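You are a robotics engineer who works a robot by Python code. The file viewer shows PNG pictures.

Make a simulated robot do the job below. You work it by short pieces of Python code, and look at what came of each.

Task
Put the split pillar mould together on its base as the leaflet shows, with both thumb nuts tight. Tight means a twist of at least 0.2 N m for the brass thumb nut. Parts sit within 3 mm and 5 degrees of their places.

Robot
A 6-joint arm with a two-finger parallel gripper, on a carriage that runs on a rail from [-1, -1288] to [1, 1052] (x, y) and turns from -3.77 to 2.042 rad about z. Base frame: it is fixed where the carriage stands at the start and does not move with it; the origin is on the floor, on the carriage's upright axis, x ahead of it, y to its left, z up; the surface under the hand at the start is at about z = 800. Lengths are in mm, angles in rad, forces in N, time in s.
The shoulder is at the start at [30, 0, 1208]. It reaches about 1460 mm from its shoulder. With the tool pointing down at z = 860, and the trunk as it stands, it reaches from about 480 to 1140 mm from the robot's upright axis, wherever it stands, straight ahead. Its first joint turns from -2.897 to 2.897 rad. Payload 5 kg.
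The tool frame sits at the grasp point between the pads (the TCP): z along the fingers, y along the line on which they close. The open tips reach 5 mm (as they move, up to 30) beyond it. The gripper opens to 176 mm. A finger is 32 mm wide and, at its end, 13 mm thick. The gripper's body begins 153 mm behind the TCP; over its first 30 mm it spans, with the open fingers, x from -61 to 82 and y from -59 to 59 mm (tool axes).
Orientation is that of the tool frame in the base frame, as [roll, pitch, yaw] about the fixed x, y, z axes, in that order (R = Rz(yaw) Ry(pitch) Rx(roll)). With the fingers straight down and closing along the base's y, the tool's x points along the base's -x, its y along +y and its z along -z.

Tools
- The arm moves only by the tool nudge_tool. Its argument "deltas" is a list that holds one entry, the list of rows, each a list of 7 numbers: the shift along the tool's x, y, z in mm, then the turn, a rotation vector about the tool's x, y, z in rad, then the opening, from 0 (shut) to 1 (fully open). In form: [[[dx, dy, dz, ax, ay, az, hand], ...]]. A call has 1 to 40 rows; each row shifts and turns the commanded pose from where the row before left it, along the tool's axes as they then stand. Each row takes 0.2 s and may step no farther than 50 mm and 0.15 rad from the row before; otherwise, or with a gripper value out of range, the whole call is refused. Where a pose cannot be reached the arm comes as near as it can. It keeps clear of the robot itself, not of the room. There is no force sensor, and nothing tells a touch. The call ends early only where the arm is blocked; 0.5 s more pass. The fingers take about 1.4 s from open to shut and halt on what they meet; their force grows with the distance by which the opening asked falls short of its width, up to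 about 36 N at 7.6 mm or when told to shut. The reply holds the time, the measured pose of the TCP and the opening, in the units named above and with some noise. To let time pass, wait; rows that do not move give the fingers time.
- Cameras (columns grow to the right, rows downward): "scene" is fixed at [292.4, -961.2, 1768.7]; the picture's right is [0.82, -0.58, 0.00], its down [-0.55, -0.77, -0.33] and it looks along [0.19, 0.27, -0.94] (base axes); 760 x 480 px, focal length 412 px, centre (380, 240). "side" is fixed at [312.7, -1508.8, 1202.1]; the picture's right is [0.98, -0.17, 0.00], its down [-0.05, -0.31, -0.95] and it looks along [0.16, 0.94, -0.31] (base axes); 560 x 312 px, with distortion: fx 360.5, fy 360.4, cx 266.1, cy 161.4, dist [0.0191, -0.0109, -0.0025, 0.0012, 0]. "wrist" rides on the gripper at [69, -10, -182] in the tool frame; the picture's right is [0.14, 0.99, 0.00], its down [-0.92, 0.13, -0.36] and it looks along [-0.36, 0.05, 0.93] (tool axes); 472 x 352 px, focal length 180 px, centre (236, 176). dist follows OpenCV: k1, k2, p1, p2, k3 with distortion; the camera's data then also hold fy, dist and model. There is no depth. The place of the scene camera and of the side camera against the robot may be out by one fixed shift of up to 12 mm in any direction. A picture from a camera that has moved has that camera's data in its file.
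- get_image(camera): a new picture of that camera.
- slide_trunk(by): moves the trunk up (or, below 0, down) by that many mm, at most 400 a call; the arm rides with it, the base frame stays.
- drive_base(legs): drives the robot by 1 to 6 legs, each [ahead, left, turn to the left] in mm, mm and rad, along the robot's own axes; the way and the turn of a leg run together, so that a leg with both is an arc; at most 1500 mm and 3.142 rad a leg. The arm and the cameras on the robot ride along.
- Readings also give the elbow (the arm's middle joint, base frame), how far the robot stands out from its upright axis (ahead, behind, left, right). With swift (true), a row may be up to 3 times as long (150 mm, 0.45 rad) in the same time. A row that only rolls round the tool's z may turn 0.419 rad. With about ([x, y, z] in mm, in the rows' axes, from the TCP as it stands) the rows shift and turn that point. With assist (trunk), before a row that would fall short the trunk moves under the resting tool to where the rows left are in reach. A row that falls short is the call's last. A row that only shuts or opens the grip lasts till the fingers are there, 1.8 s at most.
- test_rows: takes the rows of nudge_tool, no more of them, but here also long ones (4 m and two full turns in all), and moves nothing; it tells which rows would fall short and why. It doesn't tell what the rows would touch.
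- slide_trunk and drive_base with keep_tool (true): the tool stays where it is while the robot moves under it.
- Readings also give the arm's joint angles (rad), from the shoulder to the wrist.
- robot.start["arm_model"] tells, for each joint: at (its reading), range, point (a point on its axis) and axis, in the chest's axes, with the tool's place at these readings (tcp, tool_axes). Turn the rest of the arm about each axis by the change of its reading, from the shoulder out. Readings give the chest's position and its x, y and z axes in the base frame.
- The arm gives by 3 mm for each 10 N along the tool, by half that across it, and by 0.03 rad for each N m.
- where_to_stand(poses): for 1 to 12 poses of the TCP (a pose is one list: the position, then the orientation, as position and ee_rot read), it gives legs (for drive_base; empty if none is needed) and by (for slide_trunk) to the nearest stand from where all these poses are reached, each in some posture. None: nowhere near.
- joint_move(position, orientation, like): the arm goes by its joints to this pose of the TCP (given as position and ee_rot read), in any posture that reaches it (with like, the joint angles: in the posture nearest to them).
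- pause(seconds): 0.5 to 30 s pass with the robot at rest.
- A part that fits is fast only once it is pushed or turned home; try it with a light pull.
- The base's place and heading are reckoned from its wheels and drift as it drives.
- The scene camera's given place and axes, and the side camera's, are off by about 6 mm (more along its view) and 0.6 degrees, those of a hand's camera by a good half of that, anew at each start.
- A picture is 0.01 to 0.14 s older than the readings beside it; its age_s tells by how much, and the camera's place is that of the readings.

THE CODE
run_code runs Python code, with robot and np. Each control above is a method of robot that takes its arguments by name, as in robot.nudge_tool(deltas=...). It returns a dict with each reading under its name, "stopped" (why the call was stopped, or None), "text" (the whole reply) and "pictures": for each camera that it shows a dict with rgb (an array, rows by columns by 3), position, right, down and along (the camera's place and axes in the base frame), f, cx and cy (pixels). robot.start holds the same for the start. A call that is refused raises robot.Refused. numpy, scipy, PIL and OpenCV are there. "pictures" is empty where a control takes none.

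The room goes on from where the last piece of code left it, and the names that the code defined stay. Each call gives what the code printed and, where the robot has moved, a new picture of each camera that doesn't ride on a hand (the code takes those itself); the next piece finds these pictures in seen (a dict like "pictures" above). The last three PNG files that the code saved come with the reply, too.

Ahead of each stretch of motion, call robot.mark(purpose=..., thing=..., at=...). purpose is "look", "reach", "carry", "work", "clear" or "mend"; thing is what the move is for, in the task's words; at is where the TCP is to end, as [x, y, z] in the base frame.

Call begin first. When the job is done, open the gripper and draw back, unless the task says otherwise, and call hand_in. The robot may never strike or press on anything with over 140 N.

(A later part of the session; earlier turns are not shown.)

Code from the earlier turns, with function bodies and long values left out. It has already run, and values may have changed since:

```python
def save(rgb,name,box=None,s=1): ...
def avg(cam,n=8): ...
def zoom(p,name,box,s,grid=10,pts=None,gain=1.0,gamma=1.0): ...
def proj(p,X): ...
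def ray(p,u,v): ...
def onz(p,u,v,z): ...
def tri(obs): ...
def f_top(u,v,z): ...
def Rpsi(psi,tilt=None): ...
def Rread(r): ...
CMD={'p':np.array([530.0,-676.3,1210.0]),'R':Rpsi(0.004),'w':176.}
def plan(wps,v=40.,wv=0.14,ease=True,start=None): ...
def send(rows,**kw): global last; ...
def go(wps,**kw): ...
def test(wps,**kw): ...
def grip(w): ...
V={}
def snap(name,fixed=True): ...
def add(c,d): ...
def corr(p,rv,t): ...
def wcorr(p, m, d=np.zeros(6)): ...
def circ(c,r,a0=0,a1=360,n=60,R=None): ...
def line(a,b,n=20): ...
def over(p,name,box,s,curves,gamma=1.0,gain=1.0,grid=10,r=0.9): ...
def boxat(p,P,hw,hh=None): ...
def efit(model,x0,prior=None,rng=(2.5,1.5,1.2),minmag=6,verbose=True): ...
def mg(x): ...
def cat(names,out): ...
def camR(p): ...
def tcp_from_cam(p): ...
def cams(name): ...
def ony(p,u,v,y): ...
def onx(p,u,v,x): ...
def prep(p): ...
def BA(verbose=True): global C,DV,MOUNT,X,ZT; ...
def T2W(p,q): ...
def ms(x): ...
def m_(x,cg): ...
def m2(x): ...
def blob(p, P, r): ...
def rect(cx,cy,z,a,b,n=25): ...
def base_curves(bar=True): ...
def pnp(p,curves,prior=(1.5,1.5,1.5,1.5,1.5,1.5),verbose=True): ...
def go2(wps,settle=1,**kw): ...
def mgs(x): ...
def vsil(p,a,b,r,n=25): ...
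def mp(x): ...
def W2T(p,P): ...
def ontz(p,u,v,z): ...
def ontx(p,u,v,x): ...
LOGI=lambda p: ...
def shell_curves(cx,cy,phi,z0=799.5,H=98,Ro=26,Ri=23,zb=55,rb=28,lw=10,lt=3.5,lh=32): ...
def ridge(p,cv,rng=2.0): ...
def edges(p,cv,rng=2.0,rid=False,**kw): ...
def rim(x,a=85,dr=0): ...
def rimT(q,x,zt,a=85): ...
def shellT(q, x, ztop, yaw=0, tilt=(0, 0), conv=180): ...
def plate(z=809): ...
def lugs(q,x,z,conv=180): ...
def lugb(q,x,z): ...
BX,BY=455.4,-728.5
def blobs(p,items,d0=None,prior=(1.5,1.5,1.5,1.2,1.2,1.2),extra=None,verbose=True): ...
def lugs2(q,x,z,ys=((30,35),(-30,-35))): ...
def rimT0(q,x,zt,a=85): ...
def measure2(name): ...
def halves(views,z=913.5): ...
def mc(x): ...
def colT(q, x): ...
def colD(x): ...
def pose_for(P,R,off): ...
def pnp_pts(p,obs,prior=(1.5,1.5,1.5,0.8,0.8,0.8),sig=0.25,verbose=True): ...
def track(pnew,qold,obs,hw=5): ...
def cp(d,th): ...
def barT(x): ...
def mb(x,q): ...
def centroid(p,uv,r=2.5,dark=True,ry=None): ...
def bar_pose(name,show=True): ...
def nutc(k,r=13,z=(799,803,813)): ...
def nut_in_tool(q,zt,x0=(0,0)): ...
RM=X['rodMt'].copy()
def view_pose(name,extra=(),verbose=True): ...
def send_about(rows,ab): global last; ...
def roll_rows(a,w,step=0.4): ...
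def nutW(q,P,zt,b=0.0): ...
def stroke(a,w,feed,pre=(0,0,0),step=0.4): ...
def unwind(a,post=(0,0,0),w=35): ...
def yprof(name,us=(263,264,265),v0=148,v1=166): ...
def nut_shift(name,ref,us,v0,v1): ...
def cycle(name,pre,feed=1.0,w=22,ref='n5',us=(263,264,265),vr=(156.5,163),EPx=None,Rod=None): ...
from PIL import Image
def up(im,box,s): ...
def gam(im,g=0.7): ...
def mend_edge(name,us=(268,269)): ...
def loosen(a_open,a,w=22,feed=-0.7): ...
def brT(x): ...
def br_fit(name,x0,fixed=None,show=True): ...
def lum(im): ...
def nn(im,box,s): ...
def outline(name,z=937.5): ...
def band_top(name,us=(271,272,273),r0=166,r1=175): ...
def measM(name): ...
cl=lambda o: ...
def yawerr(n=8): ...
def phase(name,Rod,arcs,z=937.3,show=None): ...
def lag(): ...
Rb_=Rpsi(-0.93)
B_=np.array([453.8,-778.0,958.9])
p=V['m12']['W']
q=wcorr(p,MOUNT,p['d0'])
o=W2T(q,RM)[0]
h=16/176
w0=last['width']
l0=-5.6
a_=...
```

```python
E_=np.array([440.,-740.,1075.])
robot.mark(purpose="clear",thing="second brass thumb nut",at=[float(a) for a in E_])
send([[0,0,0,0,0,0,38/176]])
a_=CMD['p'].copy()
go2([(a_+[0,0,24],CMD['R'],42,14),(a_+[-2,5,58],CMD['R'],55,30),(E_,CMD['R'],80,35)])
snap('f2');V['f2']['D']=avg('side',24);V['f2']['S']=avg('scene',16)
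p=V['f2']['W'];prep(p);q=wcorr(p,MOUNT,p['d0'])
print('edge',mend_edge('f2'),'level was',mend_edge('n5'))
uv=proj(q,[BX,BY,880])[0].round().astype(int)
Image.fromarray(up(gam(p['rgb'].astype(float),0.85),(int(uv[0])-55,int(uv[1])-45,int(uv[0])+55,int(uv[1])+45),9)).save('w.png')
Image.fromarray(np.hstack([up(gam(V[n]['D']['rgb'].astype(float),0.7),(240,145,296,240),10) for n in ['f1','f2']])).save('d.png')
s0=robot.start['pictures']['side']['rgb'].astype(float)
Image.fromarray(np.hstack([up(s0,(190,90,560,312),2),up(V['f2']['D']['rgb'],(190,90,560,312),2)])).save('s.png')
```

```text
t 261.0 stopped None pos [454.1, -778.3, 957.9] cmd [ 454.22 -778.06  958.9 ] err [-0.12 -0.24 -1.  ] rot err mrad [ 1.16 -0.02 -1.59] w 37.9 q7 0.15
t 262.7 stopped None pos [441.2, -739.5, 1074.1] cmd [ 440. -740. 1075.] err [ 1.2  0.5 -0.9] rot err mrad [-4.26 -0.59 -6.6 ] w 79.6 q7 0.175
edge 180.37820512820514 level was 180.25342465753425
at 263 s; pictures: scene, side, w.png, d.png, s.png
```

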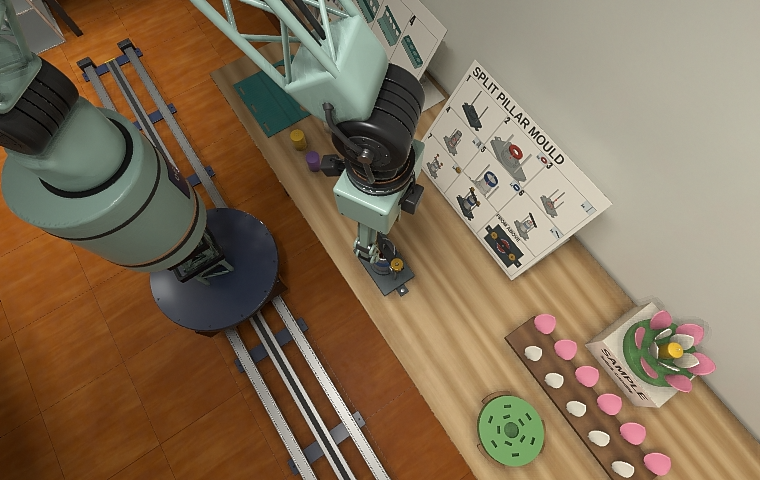

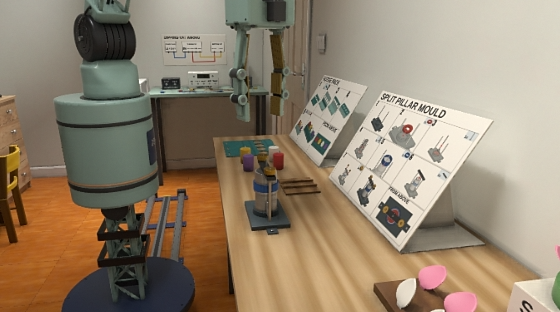

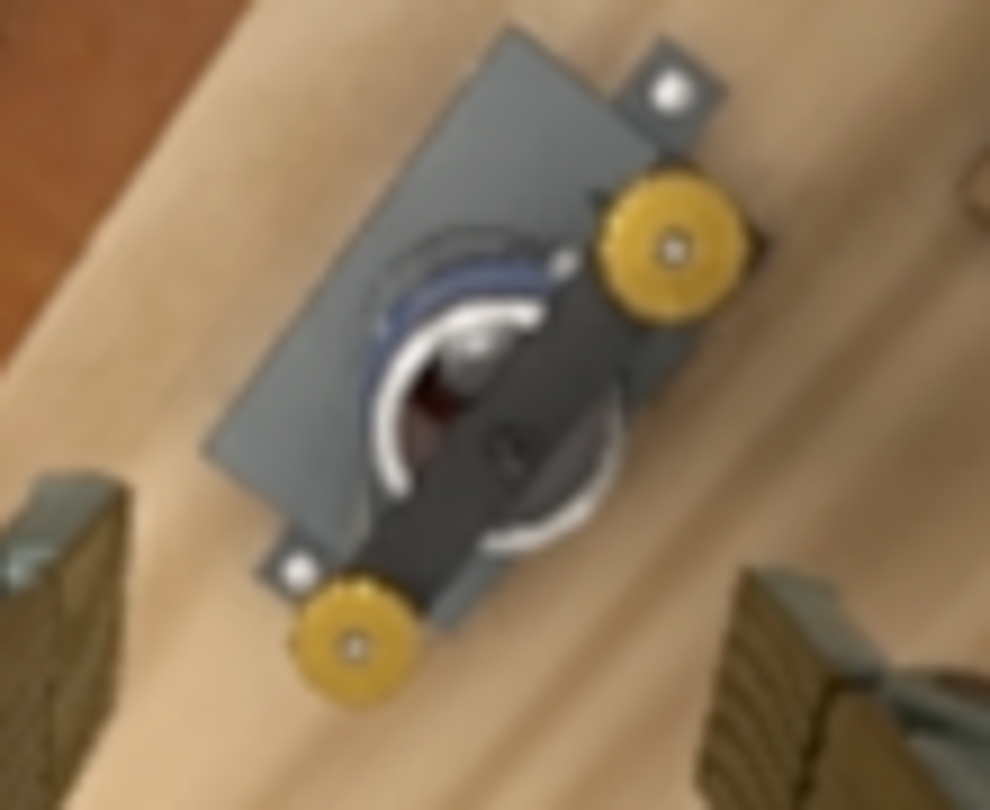

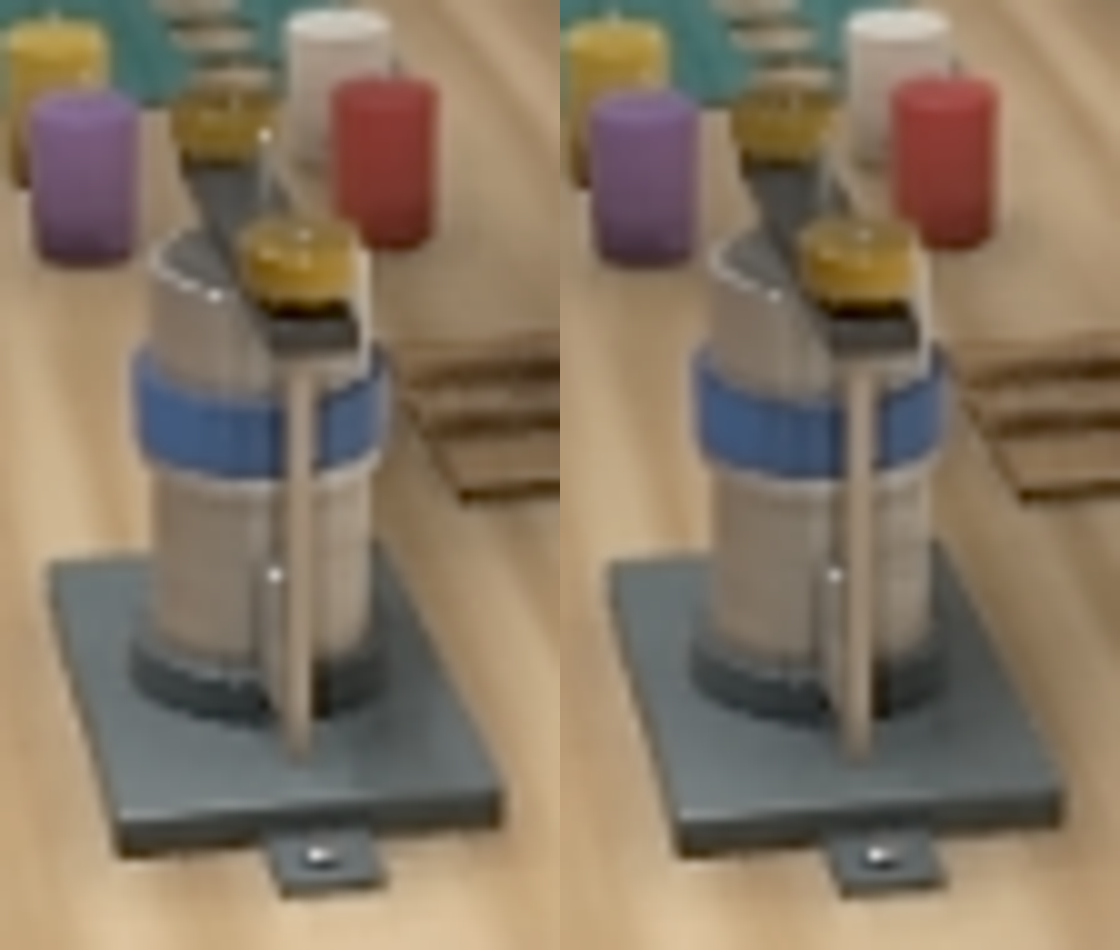

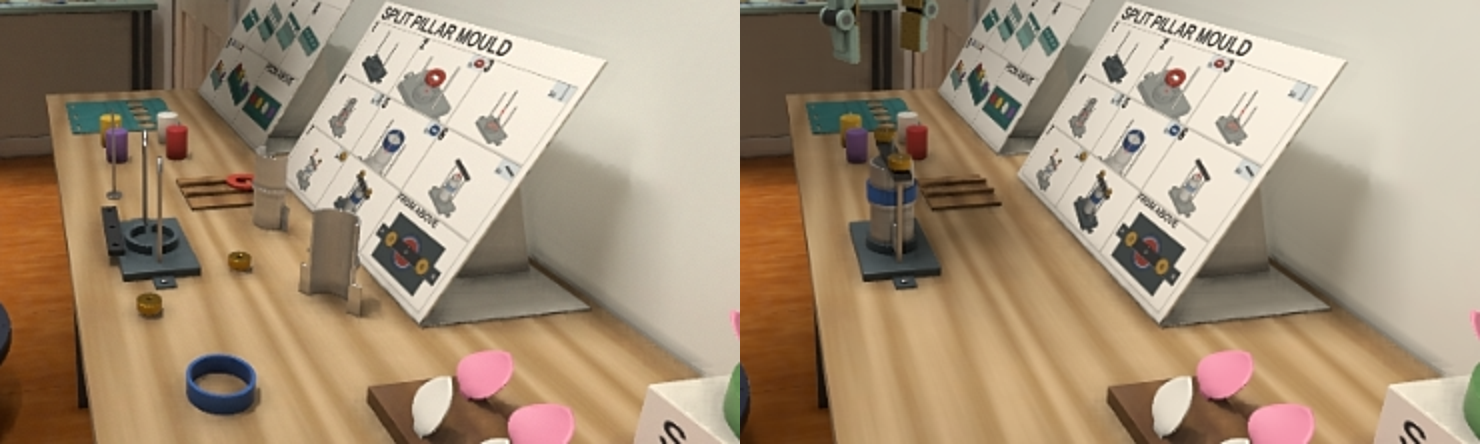

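Request:
hand_in()

```text
Handed in.
```

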